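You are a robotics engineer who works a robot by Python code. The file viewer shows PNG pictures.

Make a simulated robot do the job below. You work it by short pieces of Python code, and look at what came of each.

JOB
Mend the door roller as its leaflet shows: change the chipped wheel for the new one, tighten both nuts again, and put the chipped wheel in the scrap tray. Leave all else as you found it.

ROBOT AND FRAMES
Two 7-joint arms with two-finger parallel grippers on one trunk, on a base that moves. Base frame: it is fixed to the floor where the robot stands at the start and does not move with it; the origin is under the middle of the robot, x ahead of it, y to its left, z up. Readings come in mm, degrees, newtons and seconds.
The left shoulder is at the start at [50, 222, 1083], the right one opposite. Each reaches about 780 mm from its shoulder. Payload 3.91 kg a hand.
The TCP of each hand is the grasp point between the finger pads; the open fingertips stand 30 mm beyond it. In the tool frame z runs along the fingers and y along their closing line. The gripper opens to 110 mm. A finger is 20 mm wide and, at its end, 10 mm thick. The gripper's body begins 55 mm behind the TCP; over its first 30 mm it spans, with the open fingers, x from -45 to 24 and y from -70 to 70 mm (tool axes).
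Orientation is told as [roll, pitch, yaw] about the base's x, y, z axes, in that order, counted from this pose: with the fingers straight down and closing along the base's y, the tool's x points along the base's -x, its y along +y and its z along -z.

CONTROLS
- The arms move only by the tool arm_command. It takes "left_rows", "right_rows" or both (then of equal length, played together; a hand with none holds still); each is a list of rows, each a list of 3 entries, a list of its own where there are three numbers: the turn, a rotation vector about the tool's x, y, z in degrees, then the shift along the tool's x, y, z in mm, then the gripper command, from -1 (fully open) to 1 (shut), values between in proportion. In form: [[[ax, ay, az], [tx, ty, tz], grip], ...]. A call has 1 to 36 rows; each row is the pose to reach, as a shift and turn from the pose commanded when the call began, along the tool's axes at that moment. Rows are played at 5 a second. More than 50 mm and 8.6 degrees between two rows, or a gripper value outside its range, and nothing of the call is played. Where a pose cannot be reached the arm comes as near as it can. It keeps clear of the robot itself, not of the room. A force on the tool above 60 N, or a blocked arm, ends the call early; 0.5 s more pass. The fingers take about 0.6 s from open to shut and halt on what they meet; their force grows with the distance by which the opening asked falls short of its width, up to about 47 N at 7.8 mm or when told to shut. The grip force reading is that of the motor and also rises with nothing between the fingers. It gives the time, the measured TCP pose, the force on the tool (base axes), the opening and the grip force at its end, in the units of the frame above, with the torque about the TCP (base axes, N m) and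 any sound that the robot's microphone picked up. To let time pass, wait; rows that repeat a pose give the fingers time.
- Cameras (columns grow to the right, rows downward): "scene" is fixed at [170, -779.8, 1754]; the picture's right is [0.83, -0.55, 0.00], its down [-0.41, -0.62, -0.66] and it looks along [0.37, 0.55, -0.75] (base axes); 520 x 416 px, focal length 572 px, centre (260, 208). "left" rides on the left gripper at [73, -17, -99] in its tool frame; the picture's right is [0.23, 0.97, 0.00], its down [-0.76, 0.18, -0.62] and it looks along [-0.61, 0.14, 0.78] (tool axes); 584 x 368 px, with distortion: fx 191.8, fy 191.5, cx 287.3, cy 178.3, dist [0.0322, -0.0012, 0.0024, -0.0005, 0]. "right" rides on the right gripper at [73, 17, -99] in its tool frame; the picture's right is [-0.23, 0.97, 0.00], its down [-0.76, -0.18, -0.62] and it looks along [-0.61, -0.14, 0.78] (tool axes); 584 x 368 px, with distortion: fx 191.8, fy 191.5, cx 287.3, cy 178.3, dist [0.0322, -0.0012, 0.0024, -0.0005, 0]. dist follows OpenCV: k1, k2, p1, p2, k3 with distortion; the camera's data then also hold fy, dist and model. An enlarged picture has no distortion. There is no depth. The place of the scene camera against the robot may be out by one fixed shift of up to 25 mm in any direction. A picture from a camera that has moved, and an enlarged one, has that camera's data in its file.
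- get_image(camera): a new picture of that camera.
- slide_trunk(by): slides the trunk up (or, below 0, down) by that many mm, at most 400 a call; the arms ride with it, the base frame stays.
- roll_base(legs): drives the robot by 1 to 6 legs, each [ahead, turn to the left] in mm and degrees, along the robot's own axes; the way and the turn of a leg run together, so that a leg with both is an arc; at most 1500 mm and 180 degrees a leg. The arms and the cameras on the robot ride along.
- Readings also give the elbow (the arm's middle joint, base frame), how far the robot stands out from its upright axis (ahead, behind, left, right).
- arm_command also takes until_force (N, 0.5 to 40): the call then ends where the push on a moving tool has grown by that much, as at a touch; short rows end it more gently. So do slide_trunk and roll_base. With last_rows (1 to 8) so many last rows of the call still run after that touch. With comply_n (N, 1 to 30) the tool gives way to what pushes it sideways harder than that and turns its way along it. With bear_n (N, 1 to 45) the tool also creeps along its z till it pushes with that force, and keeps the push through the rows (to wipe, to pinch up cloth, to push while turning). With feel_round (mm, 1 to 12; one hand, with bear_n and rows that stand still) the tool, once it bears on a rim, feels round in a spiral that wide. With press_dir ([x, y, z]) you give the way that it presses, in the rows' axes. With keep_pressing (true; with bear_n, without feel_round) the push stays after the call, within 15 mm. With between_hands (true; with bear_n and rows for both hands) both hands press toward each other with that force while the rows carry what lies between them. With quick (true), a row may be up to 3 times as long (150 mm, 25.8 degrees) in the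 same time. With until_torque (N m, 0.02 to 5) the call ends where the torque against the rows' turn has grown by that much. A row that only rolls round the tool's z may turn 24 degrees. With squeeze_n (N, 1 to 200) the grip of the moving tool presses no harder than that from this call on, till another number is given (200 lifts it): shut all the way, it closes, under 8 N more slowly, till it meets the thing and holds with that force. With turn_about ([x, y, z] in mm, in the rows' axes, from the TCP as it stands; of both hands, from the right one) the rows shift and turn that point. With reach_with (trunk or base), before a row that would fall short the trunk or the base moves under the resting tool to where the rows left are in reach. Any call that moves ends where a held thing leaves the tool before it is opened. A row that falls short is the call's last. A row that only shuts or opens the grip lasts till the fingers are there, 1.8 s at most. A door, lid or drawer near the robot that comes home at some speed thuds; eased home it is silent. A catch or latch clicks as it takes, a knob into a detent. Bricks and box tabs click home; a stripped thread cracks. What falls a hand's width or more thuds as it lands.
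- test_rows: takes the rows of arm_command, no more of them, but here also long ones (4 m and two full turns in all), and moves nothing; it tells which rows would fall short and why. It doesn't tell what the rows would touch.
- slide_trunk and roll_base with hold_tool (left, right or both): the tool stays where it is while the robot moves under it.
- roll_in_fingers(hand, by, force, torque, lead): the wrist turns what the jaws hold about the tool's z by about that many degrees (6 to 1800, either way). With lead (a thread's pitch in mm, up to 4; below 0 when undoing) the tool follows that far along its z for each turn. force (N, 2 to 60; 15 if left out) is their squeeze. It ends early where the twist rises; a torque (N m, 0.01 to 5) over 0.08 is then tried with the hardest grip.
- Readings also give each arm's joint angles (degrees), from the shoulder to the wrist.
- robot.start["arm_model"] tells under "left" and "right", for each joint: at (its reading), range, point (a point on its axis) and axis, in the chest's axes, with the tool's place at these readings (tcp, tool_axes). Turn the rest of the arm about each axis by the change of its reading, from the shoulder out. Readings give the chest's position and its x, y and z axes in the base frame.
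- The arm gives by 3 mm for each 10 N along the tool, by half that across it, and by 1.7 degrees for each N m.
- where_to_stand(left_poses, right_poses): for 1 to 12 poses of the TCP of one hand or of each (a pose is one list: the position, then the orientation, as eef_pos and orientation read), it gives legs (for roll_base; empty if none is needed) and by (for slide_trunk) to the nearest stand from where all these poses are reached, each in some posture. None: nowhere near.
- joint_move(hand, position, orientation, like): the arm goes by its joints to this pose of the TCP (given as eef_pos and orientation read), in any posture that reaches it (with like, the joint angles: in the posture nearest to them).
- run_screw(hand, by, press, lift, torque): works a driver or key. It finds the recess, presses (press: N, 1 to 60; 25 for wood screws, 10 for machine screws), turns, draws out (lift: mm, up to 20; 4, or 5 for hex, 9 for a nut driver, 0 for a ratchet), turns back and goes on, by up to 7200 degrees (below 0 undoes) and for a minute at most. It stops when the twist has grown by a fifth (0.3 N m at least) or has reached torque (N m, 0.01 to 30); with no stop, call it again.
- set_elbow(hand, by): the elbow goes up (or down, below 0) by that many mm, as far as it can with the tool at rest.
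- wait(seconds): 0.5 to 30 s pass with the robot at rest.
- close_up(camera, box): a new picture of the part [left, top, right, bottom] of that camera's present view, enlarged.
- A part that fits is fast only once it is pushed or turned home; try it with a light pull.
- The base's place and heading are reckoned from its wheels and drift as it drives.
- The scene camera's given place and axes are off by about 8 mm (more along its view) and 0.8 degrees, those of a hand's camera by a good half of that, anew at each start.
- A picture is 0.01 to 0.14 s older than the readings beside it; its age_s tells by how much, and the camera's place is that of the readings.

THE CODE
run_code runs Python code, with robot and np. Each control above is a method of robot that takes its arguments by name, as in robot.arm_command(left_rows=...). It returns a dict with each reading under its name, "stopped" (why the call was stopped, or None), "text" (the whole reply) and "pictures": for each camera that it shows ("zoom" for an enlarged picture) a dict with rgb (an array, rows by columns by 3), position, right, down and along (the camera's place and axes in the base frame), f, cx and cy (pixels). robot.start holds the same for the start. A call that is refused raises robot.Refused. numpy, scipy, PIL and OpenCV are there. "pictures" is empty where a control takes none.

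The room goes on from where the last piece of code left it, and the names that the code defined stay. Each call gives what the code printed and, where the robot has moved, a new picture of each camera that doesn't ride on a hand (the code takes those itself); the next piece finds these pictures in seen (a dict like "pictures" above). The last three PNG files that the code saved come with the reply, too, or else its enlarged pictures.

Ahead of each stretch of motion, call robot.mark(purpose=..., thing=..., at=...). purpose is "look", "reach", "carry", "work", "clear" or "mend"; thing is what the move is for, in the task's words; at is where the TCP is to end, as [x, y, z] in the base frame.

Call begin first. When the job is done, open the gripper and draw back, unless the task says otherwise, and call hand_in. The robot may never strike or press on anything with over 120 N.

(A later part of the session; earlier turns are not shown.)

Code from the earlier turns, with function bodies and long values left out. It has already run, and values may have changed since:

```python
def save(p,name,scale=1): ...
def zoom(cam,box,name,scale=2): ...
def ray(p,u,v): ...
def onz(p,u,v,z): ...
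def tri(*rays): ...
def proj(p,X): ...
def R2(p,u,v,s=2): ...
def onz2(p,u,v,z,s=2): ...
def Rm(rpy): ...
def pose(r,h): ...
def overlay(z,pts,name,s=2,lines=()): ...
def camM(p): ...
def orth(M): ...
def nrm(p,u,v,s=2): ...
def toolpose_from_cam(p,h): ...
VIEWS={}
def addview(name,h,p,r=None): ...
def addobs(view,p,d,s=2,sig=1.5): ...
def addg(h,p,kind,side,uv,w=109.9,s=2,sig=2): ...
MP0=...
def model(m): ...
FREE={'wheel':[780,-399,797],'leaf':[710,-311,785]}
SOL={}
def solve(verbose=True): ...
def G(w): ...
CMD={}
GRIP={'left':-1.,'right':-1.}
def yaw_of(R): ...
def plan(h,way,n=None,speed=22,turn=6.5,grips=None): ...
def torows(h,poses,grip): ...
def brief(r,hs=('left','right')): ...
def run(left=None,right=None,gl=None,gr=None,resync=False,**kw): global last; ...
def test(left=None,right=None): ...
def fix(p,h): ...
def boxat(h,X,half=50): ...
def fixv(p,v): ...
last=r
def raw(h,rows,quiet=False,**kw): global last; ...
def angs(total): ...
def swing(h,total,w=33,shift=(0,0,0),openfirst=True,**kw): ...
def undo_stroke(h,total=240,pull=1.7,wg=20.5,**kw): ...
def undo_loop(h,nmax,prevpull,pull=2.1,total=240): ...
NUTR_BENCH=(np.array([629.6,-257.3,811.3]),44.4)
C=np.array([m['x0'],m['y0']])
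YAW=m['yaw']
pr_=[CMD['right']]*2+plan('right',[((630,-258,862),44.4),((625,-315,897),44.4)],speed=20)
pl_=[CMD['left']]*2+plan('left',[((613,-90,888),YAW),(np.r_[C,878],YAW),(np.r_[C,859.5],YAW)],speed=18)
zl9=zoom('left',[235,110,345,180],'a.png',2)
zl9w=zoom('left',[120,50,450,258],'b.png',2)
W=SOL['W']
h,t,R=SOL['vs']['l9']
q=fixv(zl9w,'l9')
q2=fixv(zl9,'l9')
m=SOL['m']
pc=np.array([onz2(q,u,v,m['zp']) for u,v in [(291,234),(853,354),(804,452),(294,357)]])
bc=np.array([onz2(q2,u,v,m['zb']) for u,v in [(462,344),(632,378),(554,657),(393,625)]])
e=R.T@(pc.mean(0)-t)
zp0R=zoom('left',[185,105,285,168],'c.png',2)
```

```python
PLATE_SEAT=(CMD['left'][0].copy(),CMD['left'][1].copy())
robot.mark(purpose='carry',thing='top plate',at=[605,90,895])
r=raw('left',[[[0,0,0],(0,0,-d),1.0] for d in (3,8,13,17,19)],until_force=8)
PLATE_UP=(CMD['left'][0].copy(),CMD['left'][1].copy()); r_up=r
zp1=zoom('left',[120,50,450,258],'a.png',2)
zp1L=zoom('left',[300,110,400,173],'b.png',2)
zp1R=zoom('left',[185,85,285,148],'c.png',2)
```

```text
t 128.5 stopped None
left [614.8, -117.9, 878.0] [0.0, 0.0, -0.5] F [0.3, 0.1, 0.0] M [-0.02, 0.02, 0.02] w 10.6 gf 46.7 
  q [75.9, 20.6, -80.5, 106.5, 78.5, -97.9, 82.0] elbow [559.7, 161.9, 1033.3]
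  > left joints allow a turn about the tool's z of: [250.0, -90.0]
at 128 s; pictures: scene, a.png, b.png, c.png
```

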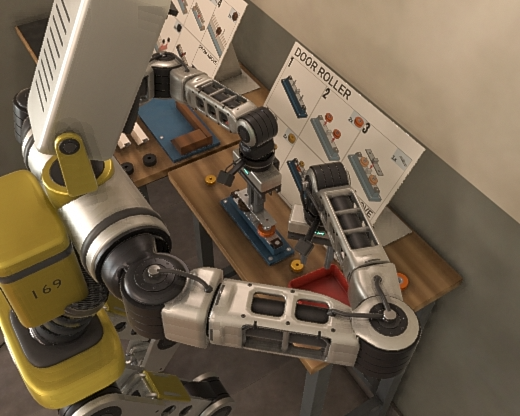

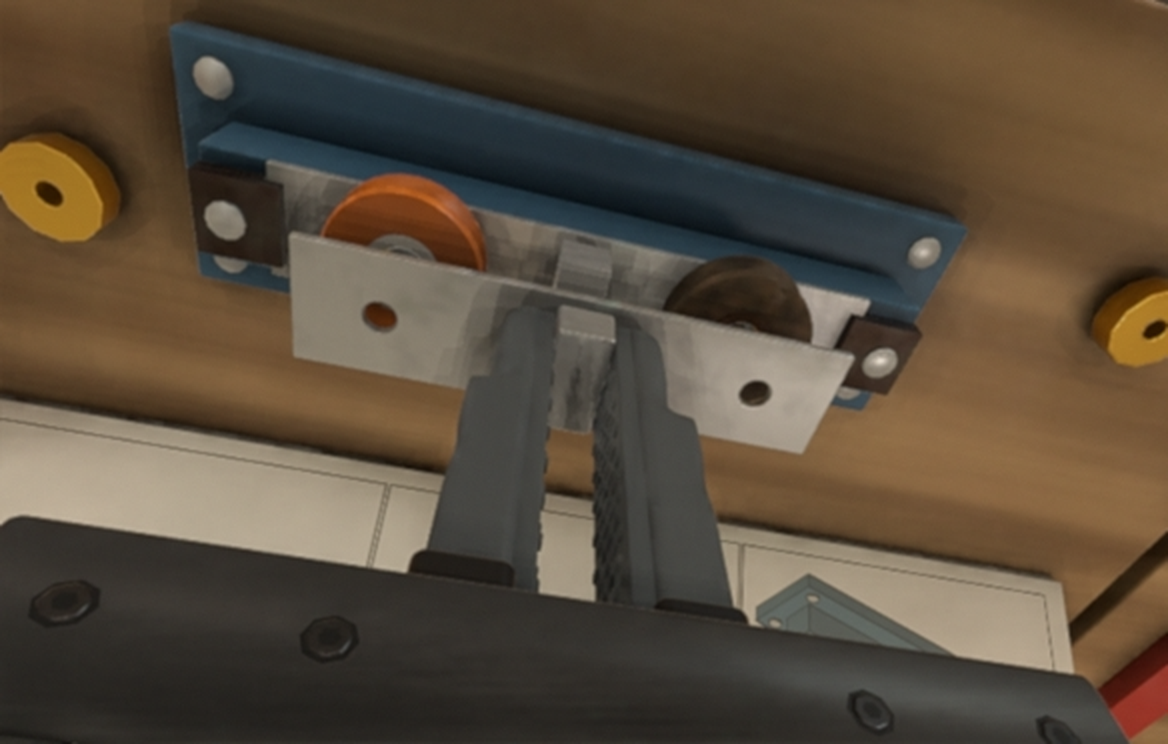

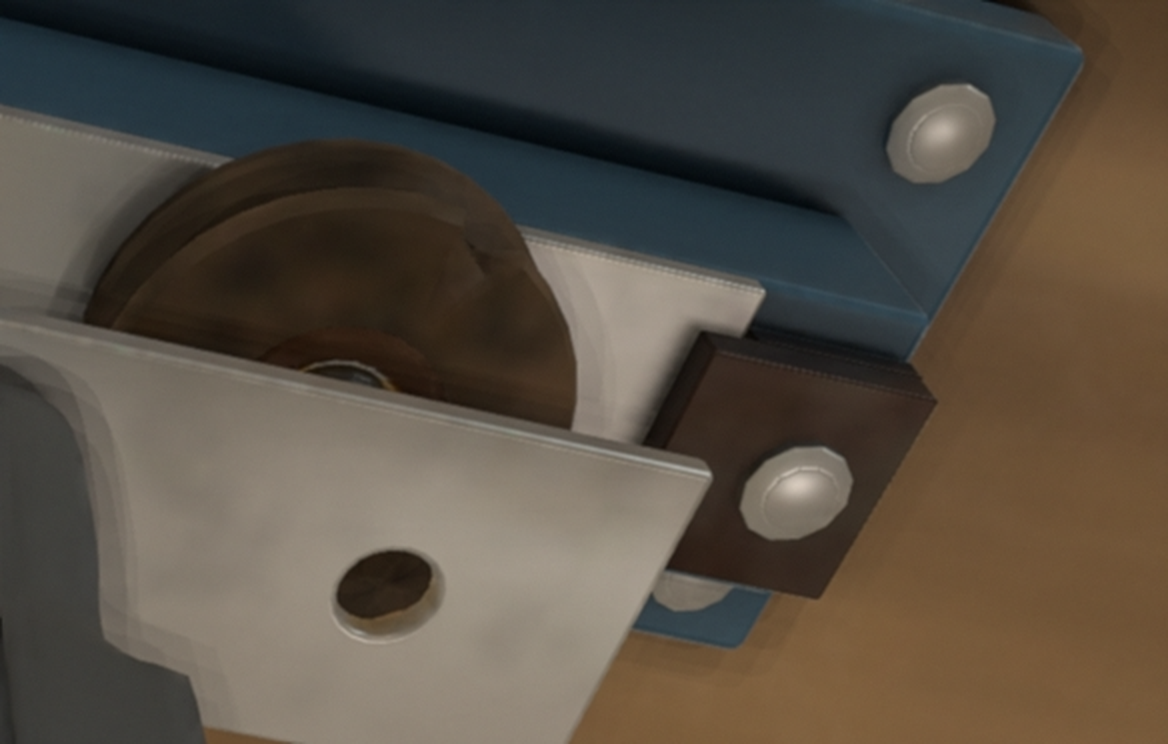

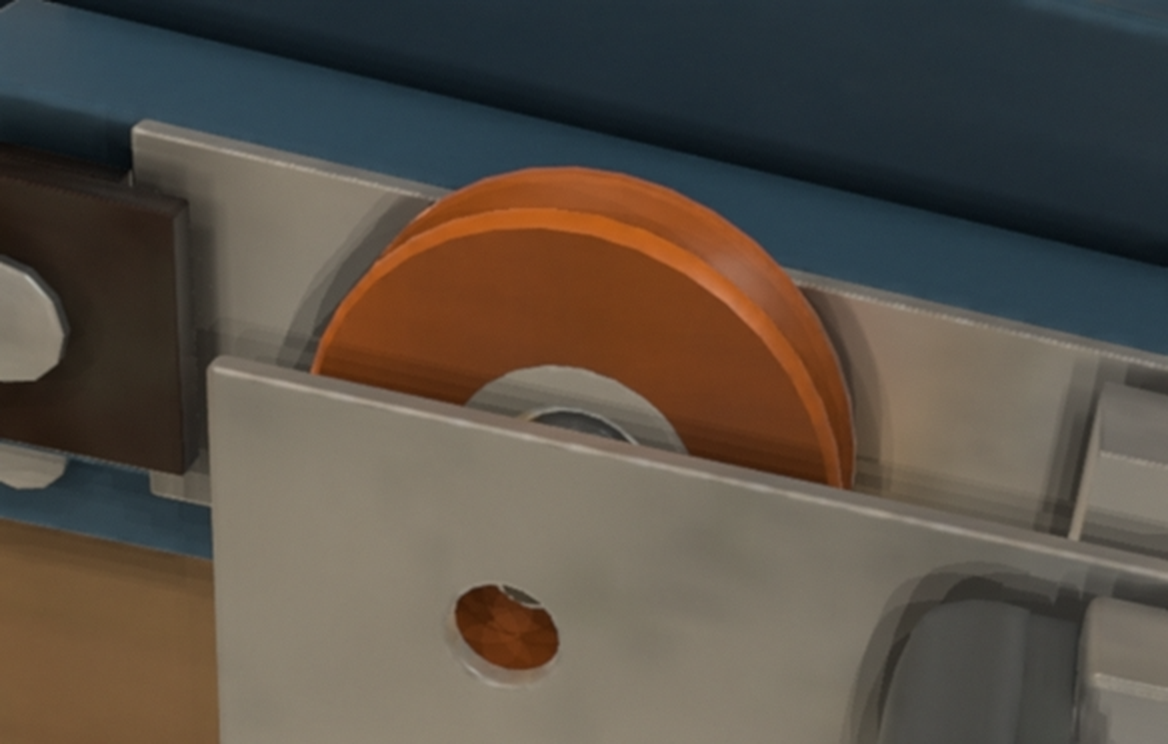

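```python
NL=W['nutL'][:2].copy(); NR=W['nutR'][:2].copy()
robot.mark(purpose='reach',thing='chipped wheel',at=[float(NL[0]),float(NL[1]),842])
pl_=plan('left',[((612,-40,890),YAW),((605,100,895),YAW)],speed=24)
pr_=[CMD['right']]*1+plan('right',[((618,-150,893),58),(np.r_[NL,876],66)],speed=22)
print(len(pl_),len(pr_),[round(a[0][1]-b[0][1]) for a,b in zip(pl_,pr_)])
print(test(left=pl_+[pl_[-1]]*(len(pr_)-len(pl_)),right=pr_))
r=run(left=pl_,right=pr_,gr=list(np.linspace(G(34),G(48),len(pr_))))
zr6=zoom('right',boxat('right',np.r_[NL,823],55),'a.png',2)
zr6w=zoom('right',boxat('right',np.r_[C,815],165),'b.png',2)
```

```text
13 16 [200, 207, 215, 220, 222, 223, 225, 227, 229, 232, 230, 222, 206]
every row is in reach
t 132.2 stopped None
left [605.2, 99.1, 896.7] [0.0, 0.0, -0.5] F [0.4, -0.1, -0.7] M [0.02, 0.02, -0.01] w 10.6 gf 46.9 
  q [73.8, 62.0, -73.8, 121.1, 84.5, -95.5, 55.7] elbow [430.3, 326.0, 1060.6]
right [615.5, -76.7, 875.9] [0.1, 0.1, 66.1] F [0.2, 0.0, -0.4] M [-0.01, -0.02, -0.02] w 48.5 gf 0.0 
  q [87.0, 3.2, -92.8, 90.9, -92.9, 87.0, -156.8] elbow [590.1, -363.0, 1083.0]
  > left joints allow a turn about the tool's z of: [220.0, -110.0]
  > right joints allow a turn about the tool's z of: [330.0, -10.0]
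at 132 s; pictures: scene, a.png, b.png
```

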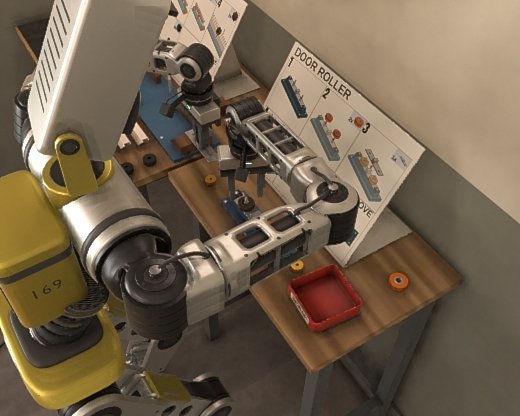

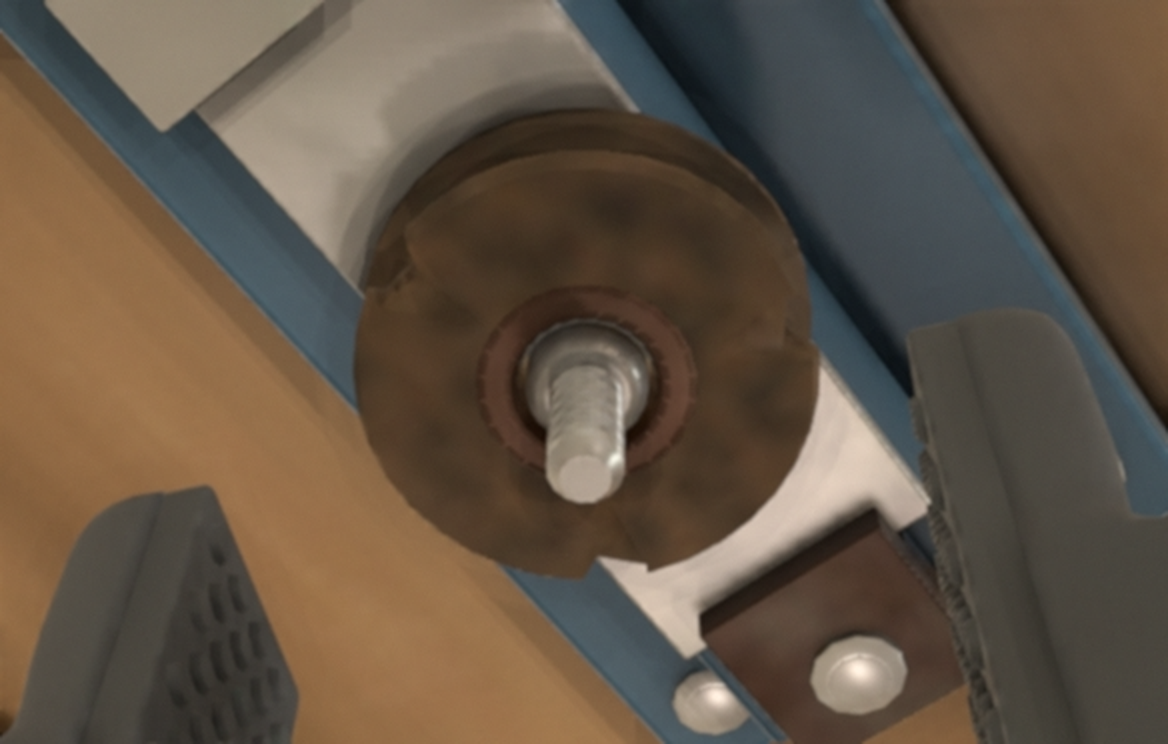

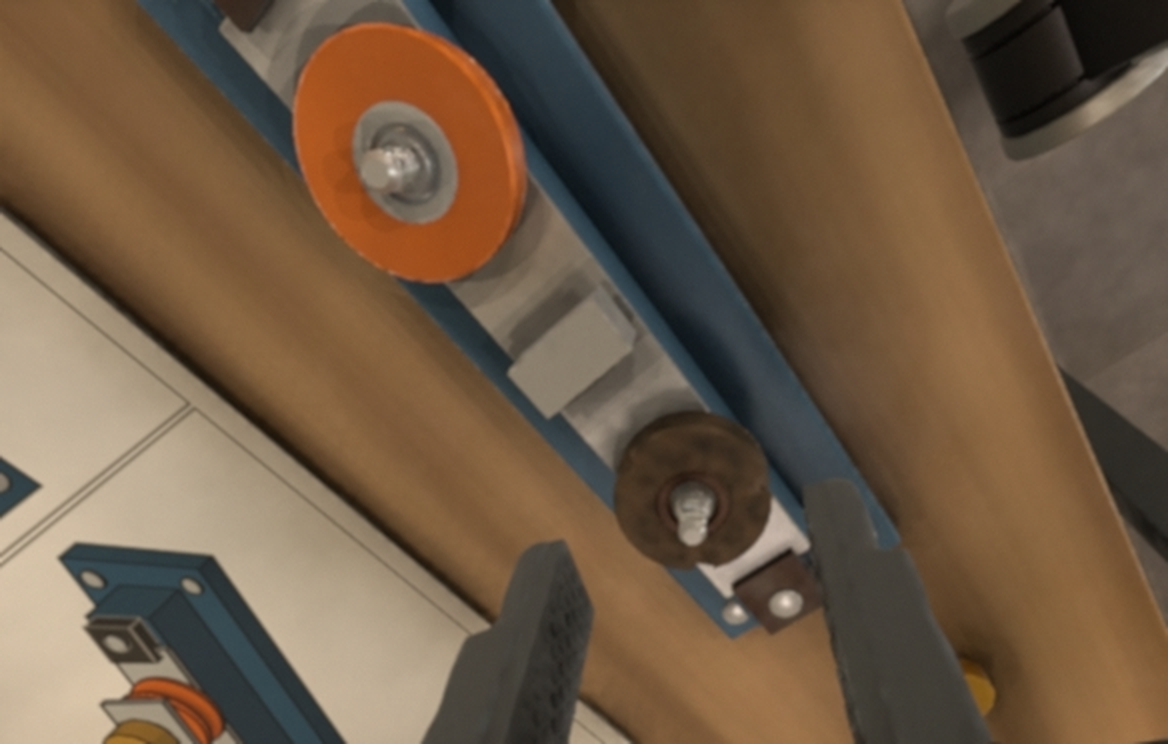

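```python
FREE['tipL']=[615.9,-76.6,838.2]; FREE['tipR']=[615,-160.8,838.2]
addobs('l9',zl9,{'tipL':(1068,616)},sig=2)
addobs('l9',zp0R,{'tipR':(467,484)},sig=2)
addview('r6','right',zr6,last)
addobs('r6',zr6,{'clampL':(859,674),'tipL':(581,479),'lowplateBL':(687,660)},sig=2.5)
addobs('r6',zr6w,{'tipR':(374,169),'baseBL':(731,638),'lowplateBR':(219,27),'screwBL':(735,613)})
solve(); W=SOL['W']; m=SOL['m']
q=fixv(zr6,'r6'); h,t,R=SOL['vs']['r6']; print('tool',t,'stud in tool',R.T@(W['tipL']-t))
def circ(P):
    P=np.array(P)[:,:2]; A=np.c_[2*P,np.ones(len(P))]; s=np.linalg.lstsq(A,(P**2).sum(1),rcond=None)[0]; return s[:2],np.sqrt(s[2]+s[:2]@s[:2])
for zt in (822,823,824):
    print(zt,'rim',circ([onz2(q,u,v,zt) for u,v in [(356,385),(400,492),(500,562),(700,550),(790,465),(819,385),(600,168),(480,186)]]),'hub',circ([onz2(q,u,v,zt) for u,v in [(477,385),(696,385),(590,286)]]),'bore',circ([onz2(q,u,v,zt) for u,v in [(518,380),(654,380),(588,318)]]))
print('chips',[np.degrees(np.arctan2(*(onz2(q,u,v,823)-W['tipL'])[1::-1])) for u,v in [(400,265),(800,320),(615,565)]])
```

```text
cost 127.70226364889285 n 440
left [ 2.7   2.11 -1.13 -0.24 -0.2  -0.25] [0.28 0.17 0.72 0.05 0.1  0.07]
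right [2.17 3.25 2.23 0.06 0.09 0.53] [0.29 0.2  0.72 0.06 0.1  0.07]
g [  9.76  29.91   0.84  23.28  45.9  -63.79  23.29  25.19 -63.81]
{'x0': 615.46, 'y0': -118.69, 'yaw': -0.59, 'zn': 840.55, 'dn': 42.08, 'zc': 816.55, 'dc': 84.12, 'zs': 790.12, 'sx': 23.09, 'sy': 95.11, 'zb': 838.43, 'bx': 11.93, 'by': 5.7, 'zp': 826.99, 'px': 13.92, 'py': 59.93, 'zba': 788.14, 'bax': 31.5, 'bay': 104.42, 'zl': 811.23, 'lx': 14.08, 'ly': 75.91}
sd [0.25 0.24 0.07 0.8  0.12]
{'wheel': array([ 780.8 , -399.79,  792.01]), 'leaf': array([ 709.8 , -310.34,  781.7 ]), 'tipL': array([616.65, -76.2 , 837.12]), 'tipR': array([ 615.16, -160.69,  837.8 ])}
{'r1': array([ 0.71, -0.05, -0.53, -0.01,  0.01, -0.01]), 'l1': array([-0.18,  0.46,  0.55,  0.1 , -0.03, -0.06]), 'l2': array([ 0.25,  0.34, -0.04,  0.05, -0.  , -0.04]), 'l3': array([-0.02, -0.15,  0.2 , -0.04, -0.01,  0.06]), 'l5': array([-0.42, -0.18,  0.75, -0.01,  0.01,  0.04]), 'l6': array([-0.09, -0.05,  0.24,  0.  ,  0.01,  0.02]), 'r2': array([ 0.37, -0.11, -0.78, -0.06, -0.04, -0.06]), 'r3': array([-0.28, -0.06,  0.02, -0.02,  0.  ,  0.  ]), 'l9': array([-0.64, -0.33,  0.33,  0.05,  0.02, -0.02]), 'r6': array([ 0.31,  0.14, -0.81, -0.02, -0.  ,  0.02])}
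[(('left', 'tn', -1, 37.8), array([1.3, 5.3])), (('left', 'tf', 1, 37.8), array([ 0.1, -5.2])), (('r1', 'baseBR'), array([-2.4, -1.4])), (('l1', 'blockBL'), array([-5.4, -0.2])), (('r1', 'blockFR'), array([-2.5,  1.2])), (('r1', 'baseFR'), array([7.3, 2.9])), (('l2', 'blockFL'), array([-3.9, -0.2]))]
nutL [615.9  -76.61 840.55] nutR [ 615.03 -160.77  840.55]
tool [615.95 -76.71 875.55] stud in tool [-0.77 -0.52 38.42]
822 rim (array([616.48, -75.96]), np.float64(18.661651177618054)) hub (array([616.59, -75.78]), np.float64(8.941495232638765)) bore (array([616.22, -76.32]), np.float64(5.541190513444994))
823 rim (array([616.15, -76.37]), np.float64(18.5375933402515)) hub (array([616.26, -76.19]), np.float64(8.882054481637626)) bore (array([615.89, -76.73]), np.float64(5.504354109957671))
824 rim (array([615.82, -76.78]), np.float64(18.413535502899602)) hub (array([615.93, -76.6 ]), np.float64(8.822613730578613)) bore (array([615.56, -77.14]), np.float64(5.4675177065259515))
chips [np.float64(-75.05351639734462), np.float64(162.2007399870726), np.float64(61.517905559992876)]
at 132 s; pictures: none, as the robot has not moved
```

```python
del FREE['tipL'],FREE['tipR']; MP0['zt']=838.2
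_model=model
def model(m):
    d=_model(m)
    for e in 'LR': d['tip'+e]=np.r_[d['nut'+e][:2],m['zt']]
    return d
solve(False); W=SOL['W']; m=SOL['m']; NL=W['nutL'][:2].copy(); NR=W['nutR'][:2].copy()
h,t,R=SOL['vs']['r6']; print('tool',t,'stud',W['tipL'],'stud in tool',R.T@(W['tipL']-t))
CMD['right']=(t.copy(),CMD['right'][1])
pr_=plan('right',[(np.r_[NL,842.6],66)],n=5)
r=run(right=pr_+[pr_[-1]]*3,gr=[G(47)]*5+[G(32)]*3)
zr7=zoom('right',[215,115,335,190],'a.png',2)
```

```text
tool [615.84 -76.72 875.55] stud [615.92 -76.66 838.13] stud in tool [-0.12 -0.12 37.42]
t 134.4 stopped None
right [614.9, -76.8, 841.5] [0.1, 0.1, 66.1] F [0.5, 0.1, -0.2] M [-0.05, -0.04, 0.01] w 36.7 gf 27.5 
  q [84.0, 2.8, -95.7, 89.7, -96.0, 84.0, -157.1] elbow [590.8, -362.9, 1066.6]
  > left_mean force: [0.01, 0.01, -0.73]
  > right_mean force: [0.8, -0.64, 0.24]
  > right joints allow a turn about the tool's z of: [340.0, -10.0]
at 134 s; pictures: scene, a.png
```

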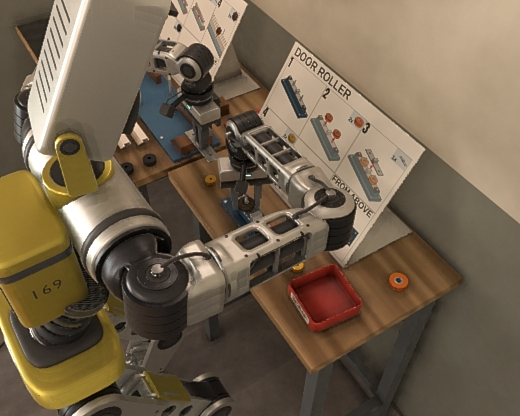

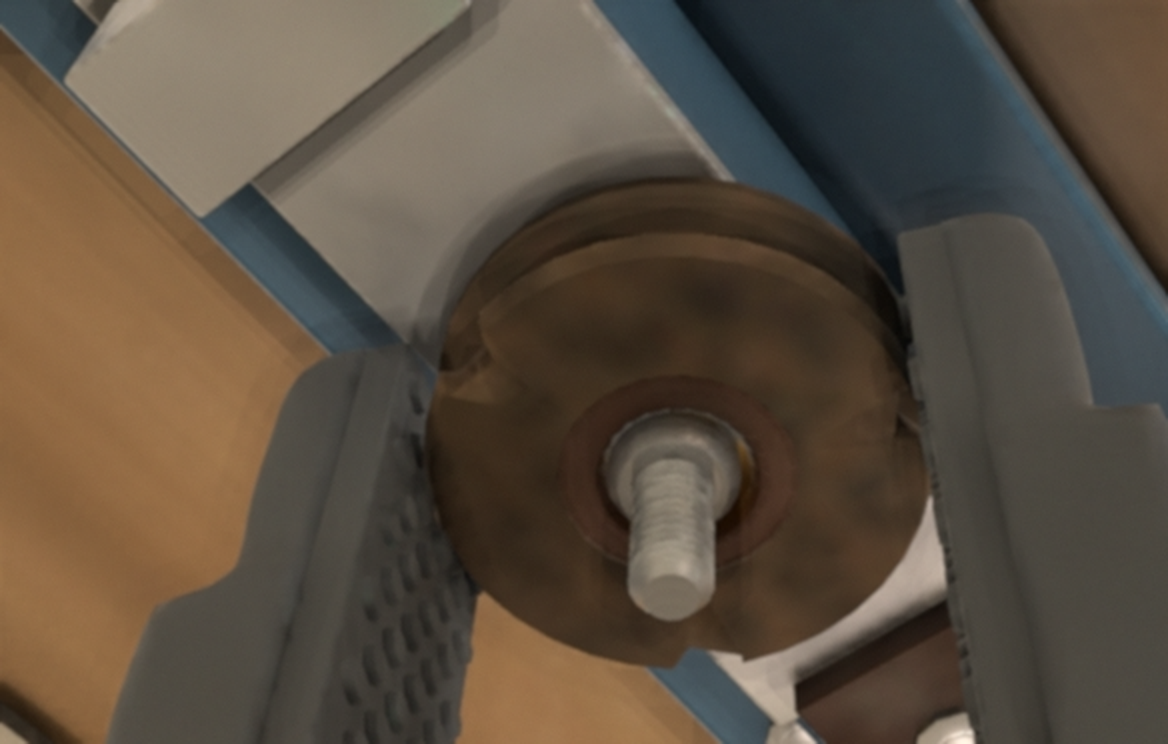

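```python
robot.mark(purpose='carry',thing='chipped wheel',at=[623,-353,814])
r=raw('right',[[[0,0,0],(0,-0.3,-d),GRIP['right']] for d in (3,8,13,18,23,28,33)],until_force=8)
zr8=zoom('right',[215,85,335,185],'a.png',2)
if not r['stopped'] and r['right_gripper_width']>35:
    pr_=plan('right',[((617,-110,887),60),((622,-310,885),22),((623.5,-353,855),15),((623.5,-353.5,822),15)],speed=24)
    print(len(pr_),test(right=pr_))
    r=run(right=pr_)
    z=robot.get_image(camera='right')['pictures']['right']; save(z,'b.png',2)
    if not r['stopped']:
        r=raw('right',[[[0,0,0],(0,0,d),GRIP['right']] for d in (3,5,7,8.5,10,11.5,13,14.5)],until_force=2.5)
        z=robot.get_image(camera='right')['pictures']['right']; save(z,'b.png',2)
```

```text
t 136.3 stopped None
right [614.0, -76.6, 876.3] [0.1, 0.2, 66.1] F [-0.6, -1.5, 0.1] M [0.0, -0.02, 0.01] w 36.7 gf 27.7 
  q [87.1, 3.1, -92.9, 91.0, -92.8, 87.0, -156.6] elbow [591.1, -365.6, 1080.3]
  > right joints allow a turn about the tool's z of: [330.0, -10.0]
17 every row is in reach
t 140.0 stopped None
right [623.9, -352.7, 823.0] [-0.2, 0.1, 15.4] F [0.1, -1.2, -0.9] M [-0.01, -0.05, 0.01] w 36.7 gf 27.9 
  q [79.8, 54.6, -95.3, 116.9, -101.7, 80.7, -130.4] elbow [486.7, -600.3, 1063.9]
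  > right joints allow a turn about the tool's z of: [300.0, -40.0]
t 141.7 stopped stopped in row 6 (right hand): the force on the tool changed by as much as was asked; the commanded pose now lies on the row's line, as far along as the tool got
right [623.5, -353.0, 813.6] [-0.2, 0.1, 15.4] F [-0.2, 0.8, 0.3] M [0.02, 0.01, -0.05] w 36.7 gf 27.2 
  q [78.8, 54.2, -95.7, 116.2, -102.6, 79.8, -130.5] elbow [488.2, -598.8, 1058.9]
  > right joints allow a turn about the tool's z of: [320.0, -40.0]
  > stopped in row 6 (right hand): the force on the tool changed by as much as was asked; the commanded pose now lies on the row's line, as far along as the tool got
at 142 s; pictures: scene, a.png, b.png
```

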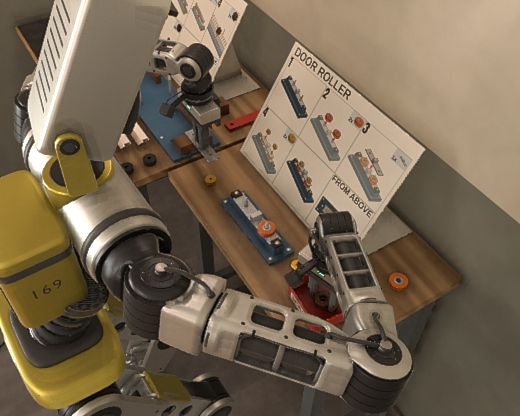

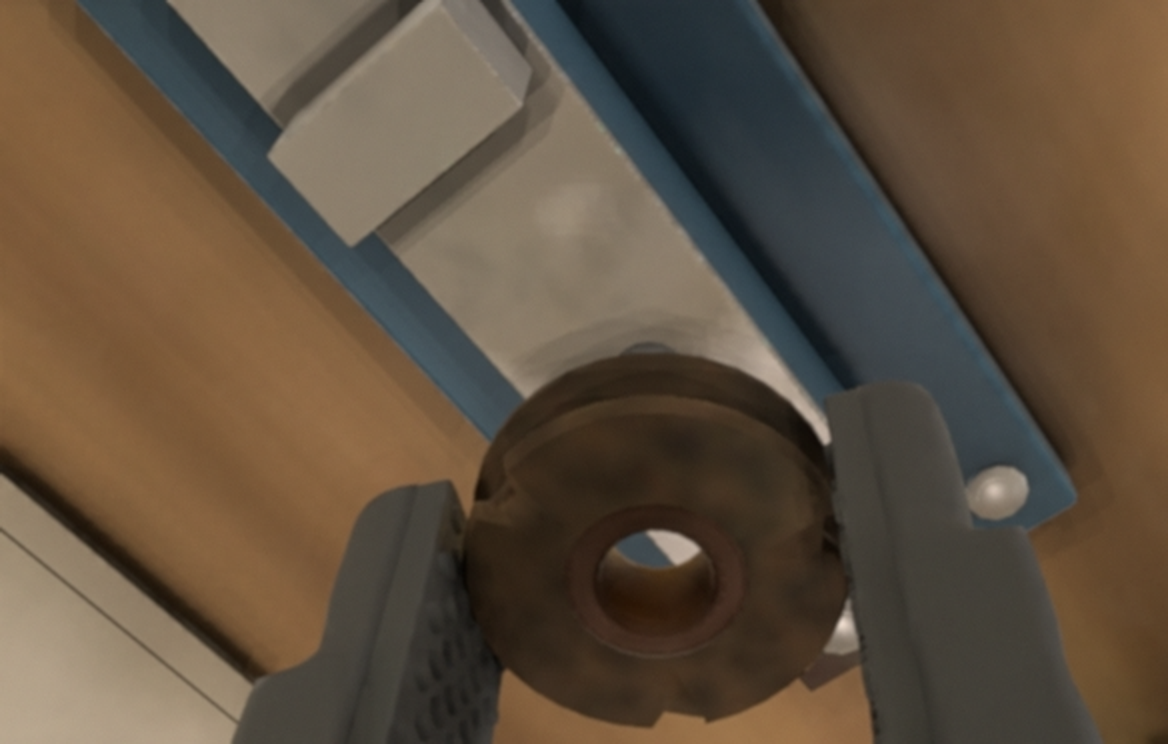

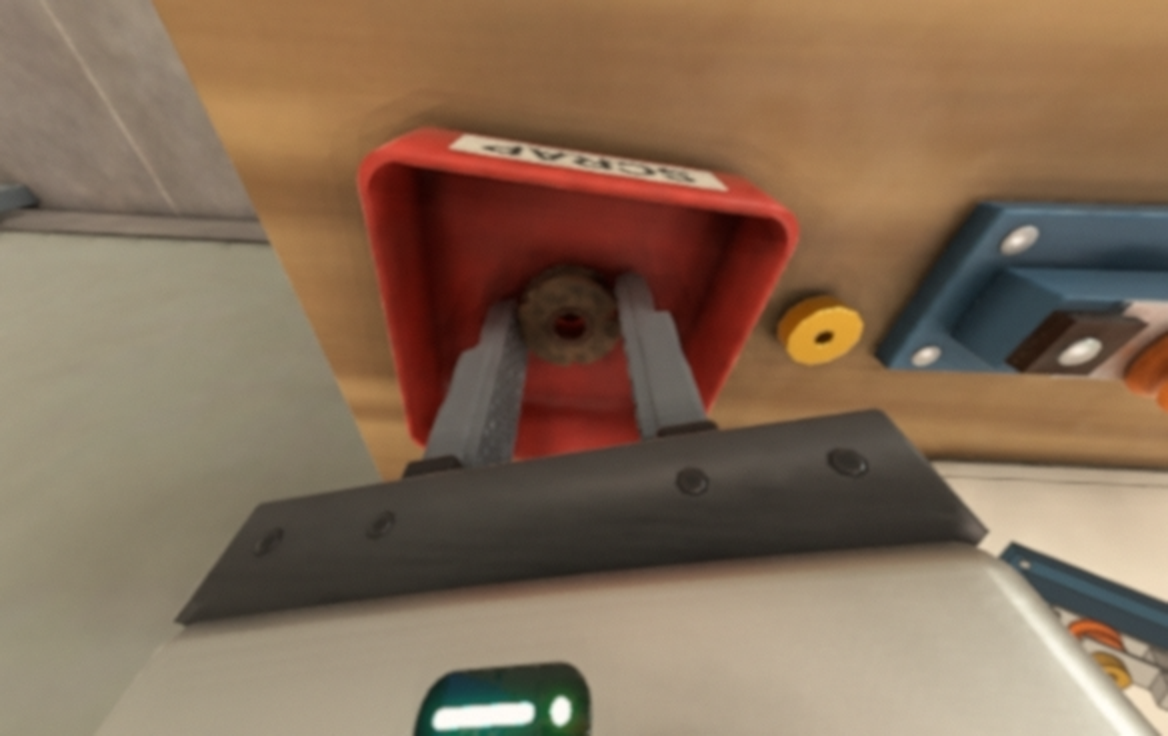

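```python
NW=W['wheel'].copy(); print(NW)
robot.mark(purpose='reach',thing='new wheel',at=[float(NW[0]),float(NW[1]),811])
CMD['right']=(np.array([623.5,-353.3,813.6]),CMD['right'][1])
pr_=[CMD['right']]*1+plan('right',[((624,-354,858),15),((680,-388,872),7),((765,-400,864),0),((NW[0],NW[1],845),0)],speed=20)
print(len(pr_),test(right=pr_))
r=run(right=pr_,gr=G(47))
zr9=zoom('right',boxat('right',NW,55),'a.png',2)
z=robot.get_image(camera='right')['pictures']['right']; save(z,'b.png',2); zr9f=z
```

```text
[ 780.8 -399.8  792. ]
16 every row is in reach
t 145.4 stopped None
right [782.1, -400.1, 845.1] [0.1, 0.4, -0.2] F [-0.2, -0.2, 0.7] M [0.0, -0.01, -0.04] w 46.4 gf 0.1 
  q [82.3, 40.4, -89.5, 73.6, -94.0, 84.4, -145.0] elbow [539.7, -548.8, 1066.5]
  > right joints allow a turn about the tool's z of: [320.0, -20.0]
at 145 s; pictures: scene, a.png, b.png
```

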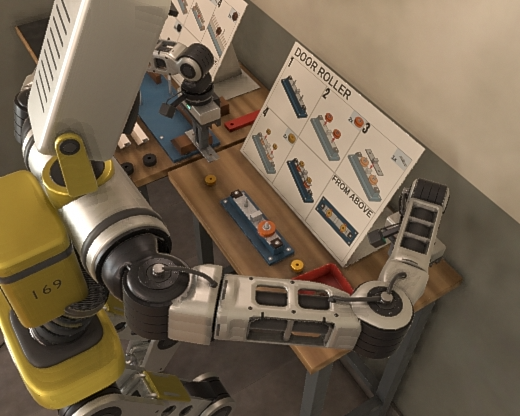

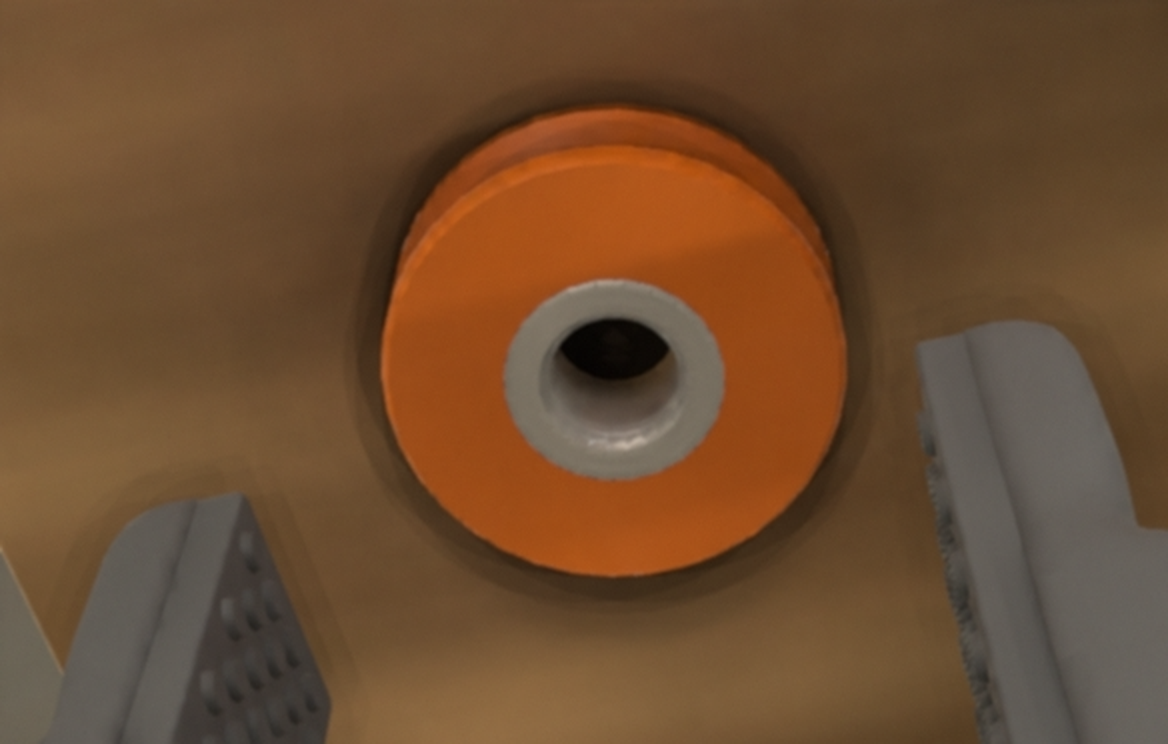

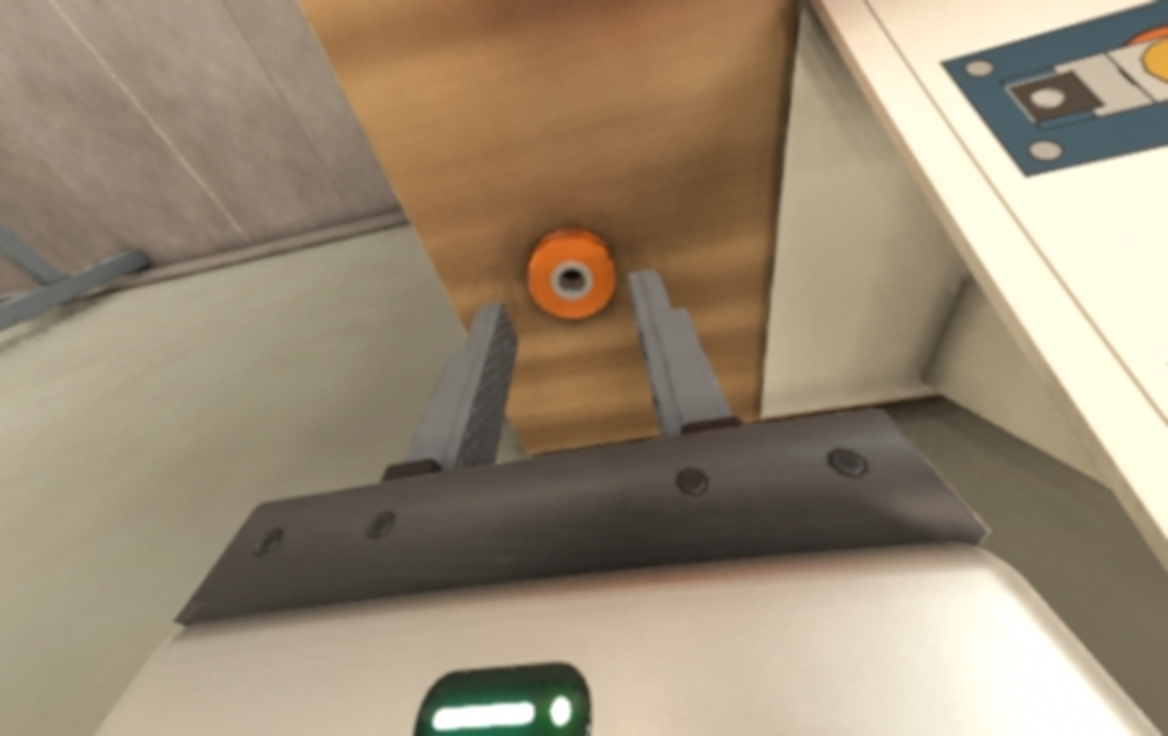

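```python
addview('r9','right',zr9,last); h,t,R=VIEWS['r9']
def fixp(p,h,t,R):
    ct,cM=SOL['he'][h]; M=R@cM; q=dict(p); q.update(position=t+R@ct,right=M[:,0],down=M[:,1],along=M[:,2]); return q
q=fixp(zr9,'right',t,R); del VIEWS['r9']
print('tool',t,CMD['right'][0])
rim=[(382,370),(410,470),(500,553),(615,577),(730,553),(820,468),(848,370),(610,160),(470,208),(760,210)]
for zt in (789,790,791,792):
    print(zt,'rim',circ([onz2(q,u,v,zt) for u,v in rim[:7]]),'hub',circ([onz2(q,u,v,zt) for u,v in [(504,378),(725,378),(614,280),(614,480)]]))
qq=fixv(zr7,'r6')
```

```text
tool [ 782.01 -399.23  845.95] [ 780.8 -399.8  845. ]
789 rim (array([ 783.17, -398.96]), np.float64(19.345607689625574)) hub (array([ 783.33, -399.  ]), np.float64(9.161597190410593))
790 rim (array([ 782.68, -398.83]), np.float64(19.22018652456801)) hub (array([ 782.84, -398.87]), np.float64(9.102200855491379))
791 rim (array([ 782.19, -398.7 ]), np.float64(19.094765359463153)) hub (array([ 782.34, -398.74]), np.float64(9.042804520564758))
792 rim (array([ 781.7 , -398.57]), np.float64(18.969344194337683)) hub (array([ 781.85, -398.61]), np.float64(8.983408185656502))
at 145 s; pictures: none, as the robot has not moved
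```

```python
CMD['right']=(t.copy(),Rm([0.1,0.35,-0.2]))
pr_=plan('right',[((782.0,-398.7,810.3),0)],n=6)
r=run(right=pr_+[pr_[-1]]*3,gr=[G(47)]*6+[G(31)]*3)
zr10=zoom('right',[215,115,335,190],'a.png',2)
```

```text
t 147.7 stopped None
right [780.8, -399.4, 810.6] [0.0, 0.0, 0.2] F [0.0, 0.5, 3.0] M [0.03, 0.0, 0.0] w 36.5 gf 28.3 
  q [78.8, 39.7, -90.5, 72.4, -96.0, 80.1, -145.6] elbow [539.8, -543.3, 1047.6]
  > left_mean force: [0.27, -0.17, -1.15]
  > right_mean force: [0.07, 0.12, 2.7]
  > right joints allow a turn about the tool's z of: [320.0, -20.0]
at 148 s; pictures: scene, a.png
```

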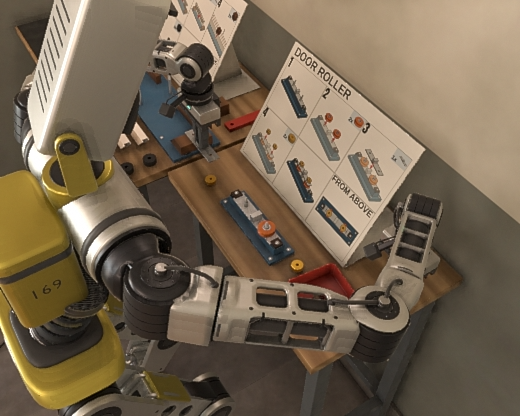

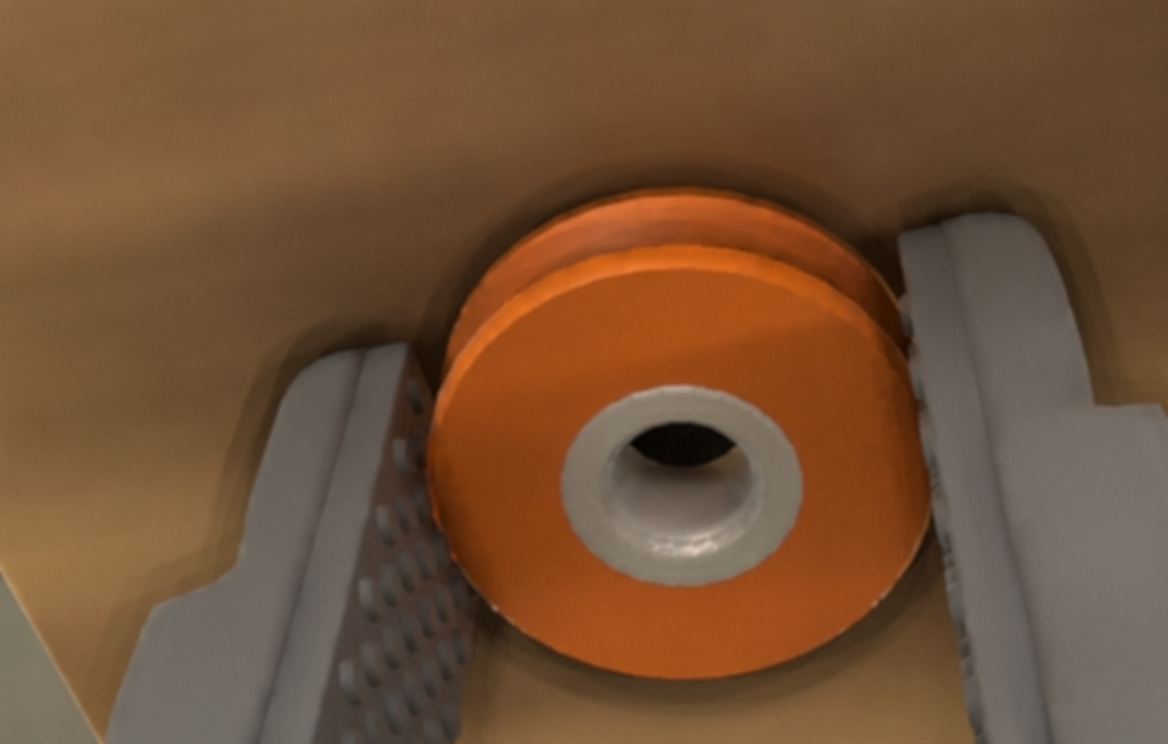

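```python
robot.mark(purpose='carry',thing='new wheel',at=[float(NL[0]),float(NL[1]),842])
CMD['right']=(np.array([781.5,-399.0,809.8]),CMD['right'][1])
pr_=plan('right',[((778,-400,842),0),((700,-392,878),6),((640,-320,890),22),((617,-130,888),60),(np.r_[NL,875],66)],speed=25)
print(len(pr_),test(right=pr_)); print([tuple(np.round(p[0]).astype(int).tolist()) for p in pr_])
r=run(right=pr_)
zr11=zoom('right',[215,85,335,185],'a.png',2)
zr11w=zoom('right',boxat('right',np.r_[C,815],165),'b.png',2)
```

```text
23 every row is in reach
[(781, -399, 814), (781, -400, 827), (778, -400, 843), (764, -399, 856), (740, -397, 867), (714, -394, 874), (694, -390, 879), (676, -378, 884), (659, -358, 887), (646, -336, 889), (639, -316, 890), (634, -295, 890), (630, -273, 890), (627, -250, 890), (624, -227, 890), (621, -203, 889), (619, -179, 889), (618, -155, 889), (617, -132, 888), (616, -110, 885), (616, -91, 880), (616, -80, 876), (616, -77, 875)]
t 152.6 stopped None
right [614.7, -76.9, 873.1] [0.0, -0.2, 65.8] F [-0.4, 0.0, -0.9] M [0.0, 0.01, 0.02] w 36.5 gf 28.2 
  q [86.2, 3.0, -92.4, 90.8, -93.9, 87.4, -156.4] elbow [593.2, -362.3, 1077.6]
  > right joints allow a turn about the tool's z of: [330.0, -10.0]
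at 153 s; pictures: scene, a.png, b.png
```

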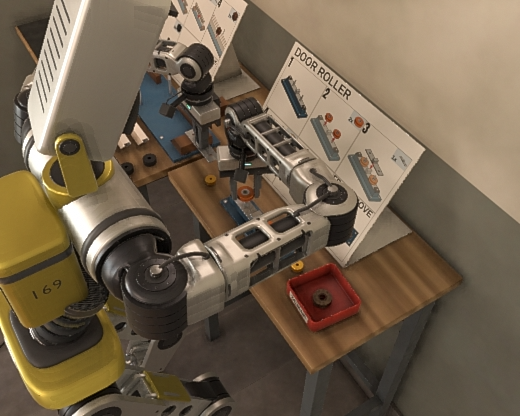

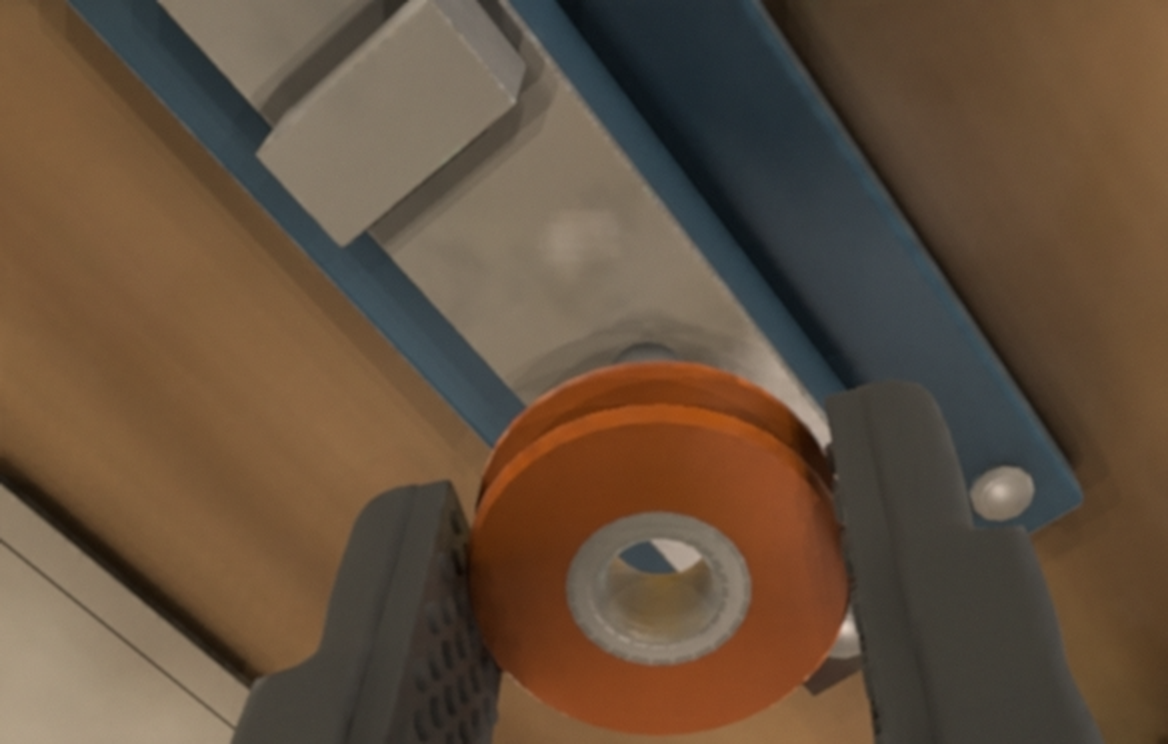

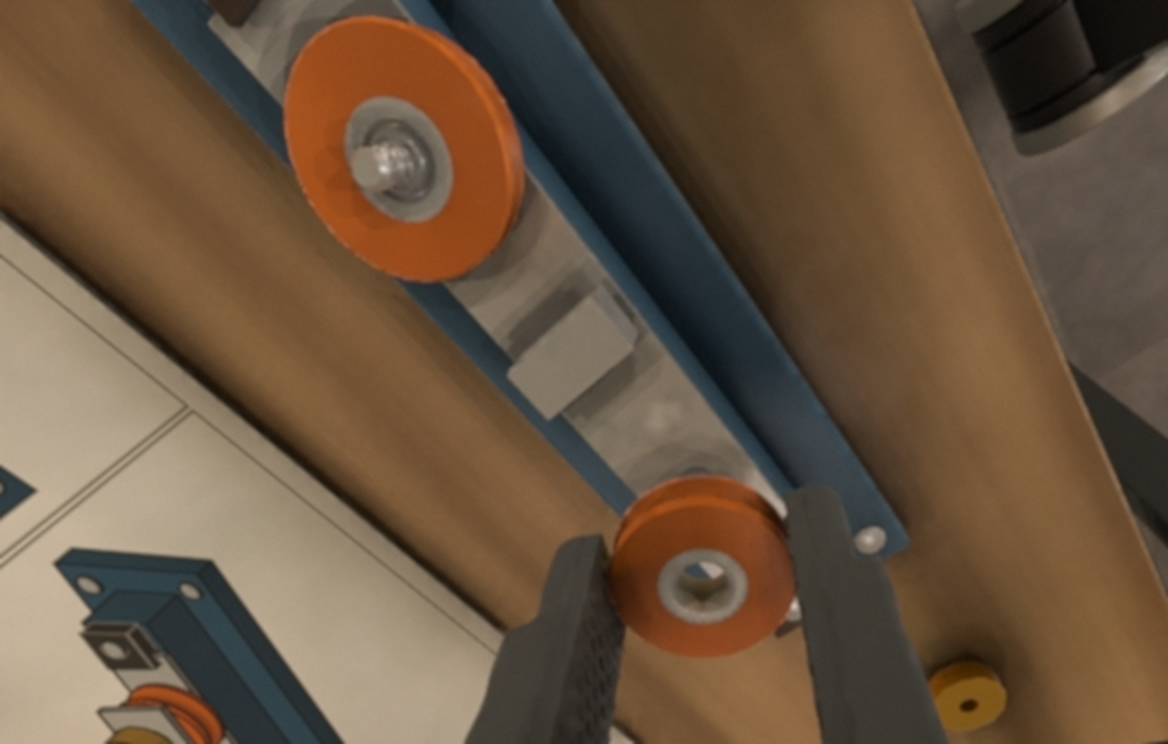

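```python
MP0.update(spx=12,spy=6,zsp=824.5)
_model2=model
def model(m):
    d=_model2(m); c,s=np.cos(np.radians(m['yaw'])),np.sin(np.radians(m['yaw']))
    for e,sy in (('L',1),('R',-1)):
        for f,sx in (('F',-1),('B',1)):
            x,y=sx*m['spx'],sy*m['spy']; d['sp'+f+e]=np.array([m['x0']+c*x-s*y,m['y0']+s*x+c*y,m['zsp']])
    return d
addobs('r6',zr6w,{'spBR':(507,372),'spBL':(549,419),'spFL':(632,349)},sig=2)
addobs('r6',zr6,{'spBL':(160,133),'spBR':(46,5)},sig=3)
addview('r11','right',zr11,last)
addobs('r11',zr11,{'spBR':(256,153),'spBL':(342,247),'spFL':(516,101),'screwFL':(1002,492),'baseFL':(1084,497)},sig=2.5)
addobs('r11',zr11w,{'tipR':(365,168),'lowplateBR':(207,22),'screwFL':(870,540),'baseFL':(909,544)})
solve(False); W=SOL['W']; m=SOL['m']; print({k:round(float(m[k]),2) for k in ('spx','spy','zsp','zt')})
h,t,R=SOL['vs']['r11']; print('tool',t,'cmd',CMD['right'][0]); 
def toolcam(p,h):
    ct,cM=SOL['he'][h]; q=dict(p); q.update(position=ct,right=cM[:,0],down=cM[:,1],along=cM[:,2]); return q
qt=toolcam(zr10,'right')
for zt in (17,17.5,18,18.5):
    print(zt,'hub',circ([onz2(qt,u,v,zt) for u,v in [(561,485),(803,485),(682,385),(684,586)]]),'rim',circ([onz2(qt,u,v,zt) for u,v in [(427,475),(495,612),(684,680),(878,604),(931,505)]]))
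qt=toolcam(zr7,'right')
for zt in (18,18.5,19): print('old',zt,circ([onz2(qt,u,v,zt) for u,v in [(560,474),(800,474),(680,374)]]))
print('stud in tool: tip',R.T@(W['tipL']-t),'foot',R.T@(np.r_[W['tipL'][:2],823]-t))
```

```text
{'spx': 11.87, 'spy': 5.89, 'zsp': 825.4, 'zt': 838.23}
tool [615.26 -75.39 873.01] cmd [615.92 -76.66 875.  ]
17 hub (array([0.04, 0.26]), np.float64(8.882379930967822)) rim (array([0.27, 0.24]), np.float64(18.536619433686003))
17.5 hub (array([-0.3 ,  0.18]), np.float64(8.92144370484256)) rim (array([-0.06,  0.15]), np.float64(18.618141538750994))
18 hub (array([-0.63,  0.09]), np.float64(8.9605074787173)) rim (array([-0.39,  0.06]), np.float64(18.69966364381599))
18.5 hub (array([-0.96,  0.  ]), np.float64(8.999571252592034)) rim (array([-0.72, -0.03]), np.float64(18.781185748880986))
old 18 (array([0.42, 0.2 ]), np.float64(8.830356632447513))
old 18.5 (array([0.1 , 0.11]), np.float64(8.868853007294861))
old 19 (array([-0.23,  0.02]), np.float64(8.907349382142211))
stud in tool: tip [ 0.95 -1.13 34.78] foot [ 0.96 -1.15 50.01]
at 153 s; pictures: none, as the robot has not moved
```

```python
CMD['right']=(t.copy(),CMD['right'][1])
dx,dy=1.4,-1.15
rows=[[[0,0,0],(dx,dy,d),GRIP['right']] for d in (2,6,10,14,17,20,24,28,30.5,32,33.5,35)]
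r=raw('right',rows,until_force=5)
zr12=zoom('right',[215,115,335,190],'a.png',2)
zr12w=zoom('right',boxat('right',np.r_[C,815],165),'b.png',2)
```

```text
t 154.7 stopped stopped in row 8 (right hand): the force on the tool changed by as much as was asked; the commanded pose now lies on the row's line, as far along as the tool got
right [616.5, -78.7, 854.9] [0.0, -0.2, 65.8] F [0.9, -0.2, 0.4] M [0.02, 0.0, -0.05] w 36.5 gf 28.2 
  q [84.6, 3.5, -93.9, 90.7, -95.5, 85.8, -156.8] elbow [590.6, -364.2, 1068.1]
  > right joints allow a turn about the tool's z of: [340.0, -10.0]
  > stopped in row 8 (right hand): the force on the tool changed by as much as was asked; the commanded pose now lies on the row's line, as far along as the tool got
at 155 s; pictures: scene, a.png, b.png
```

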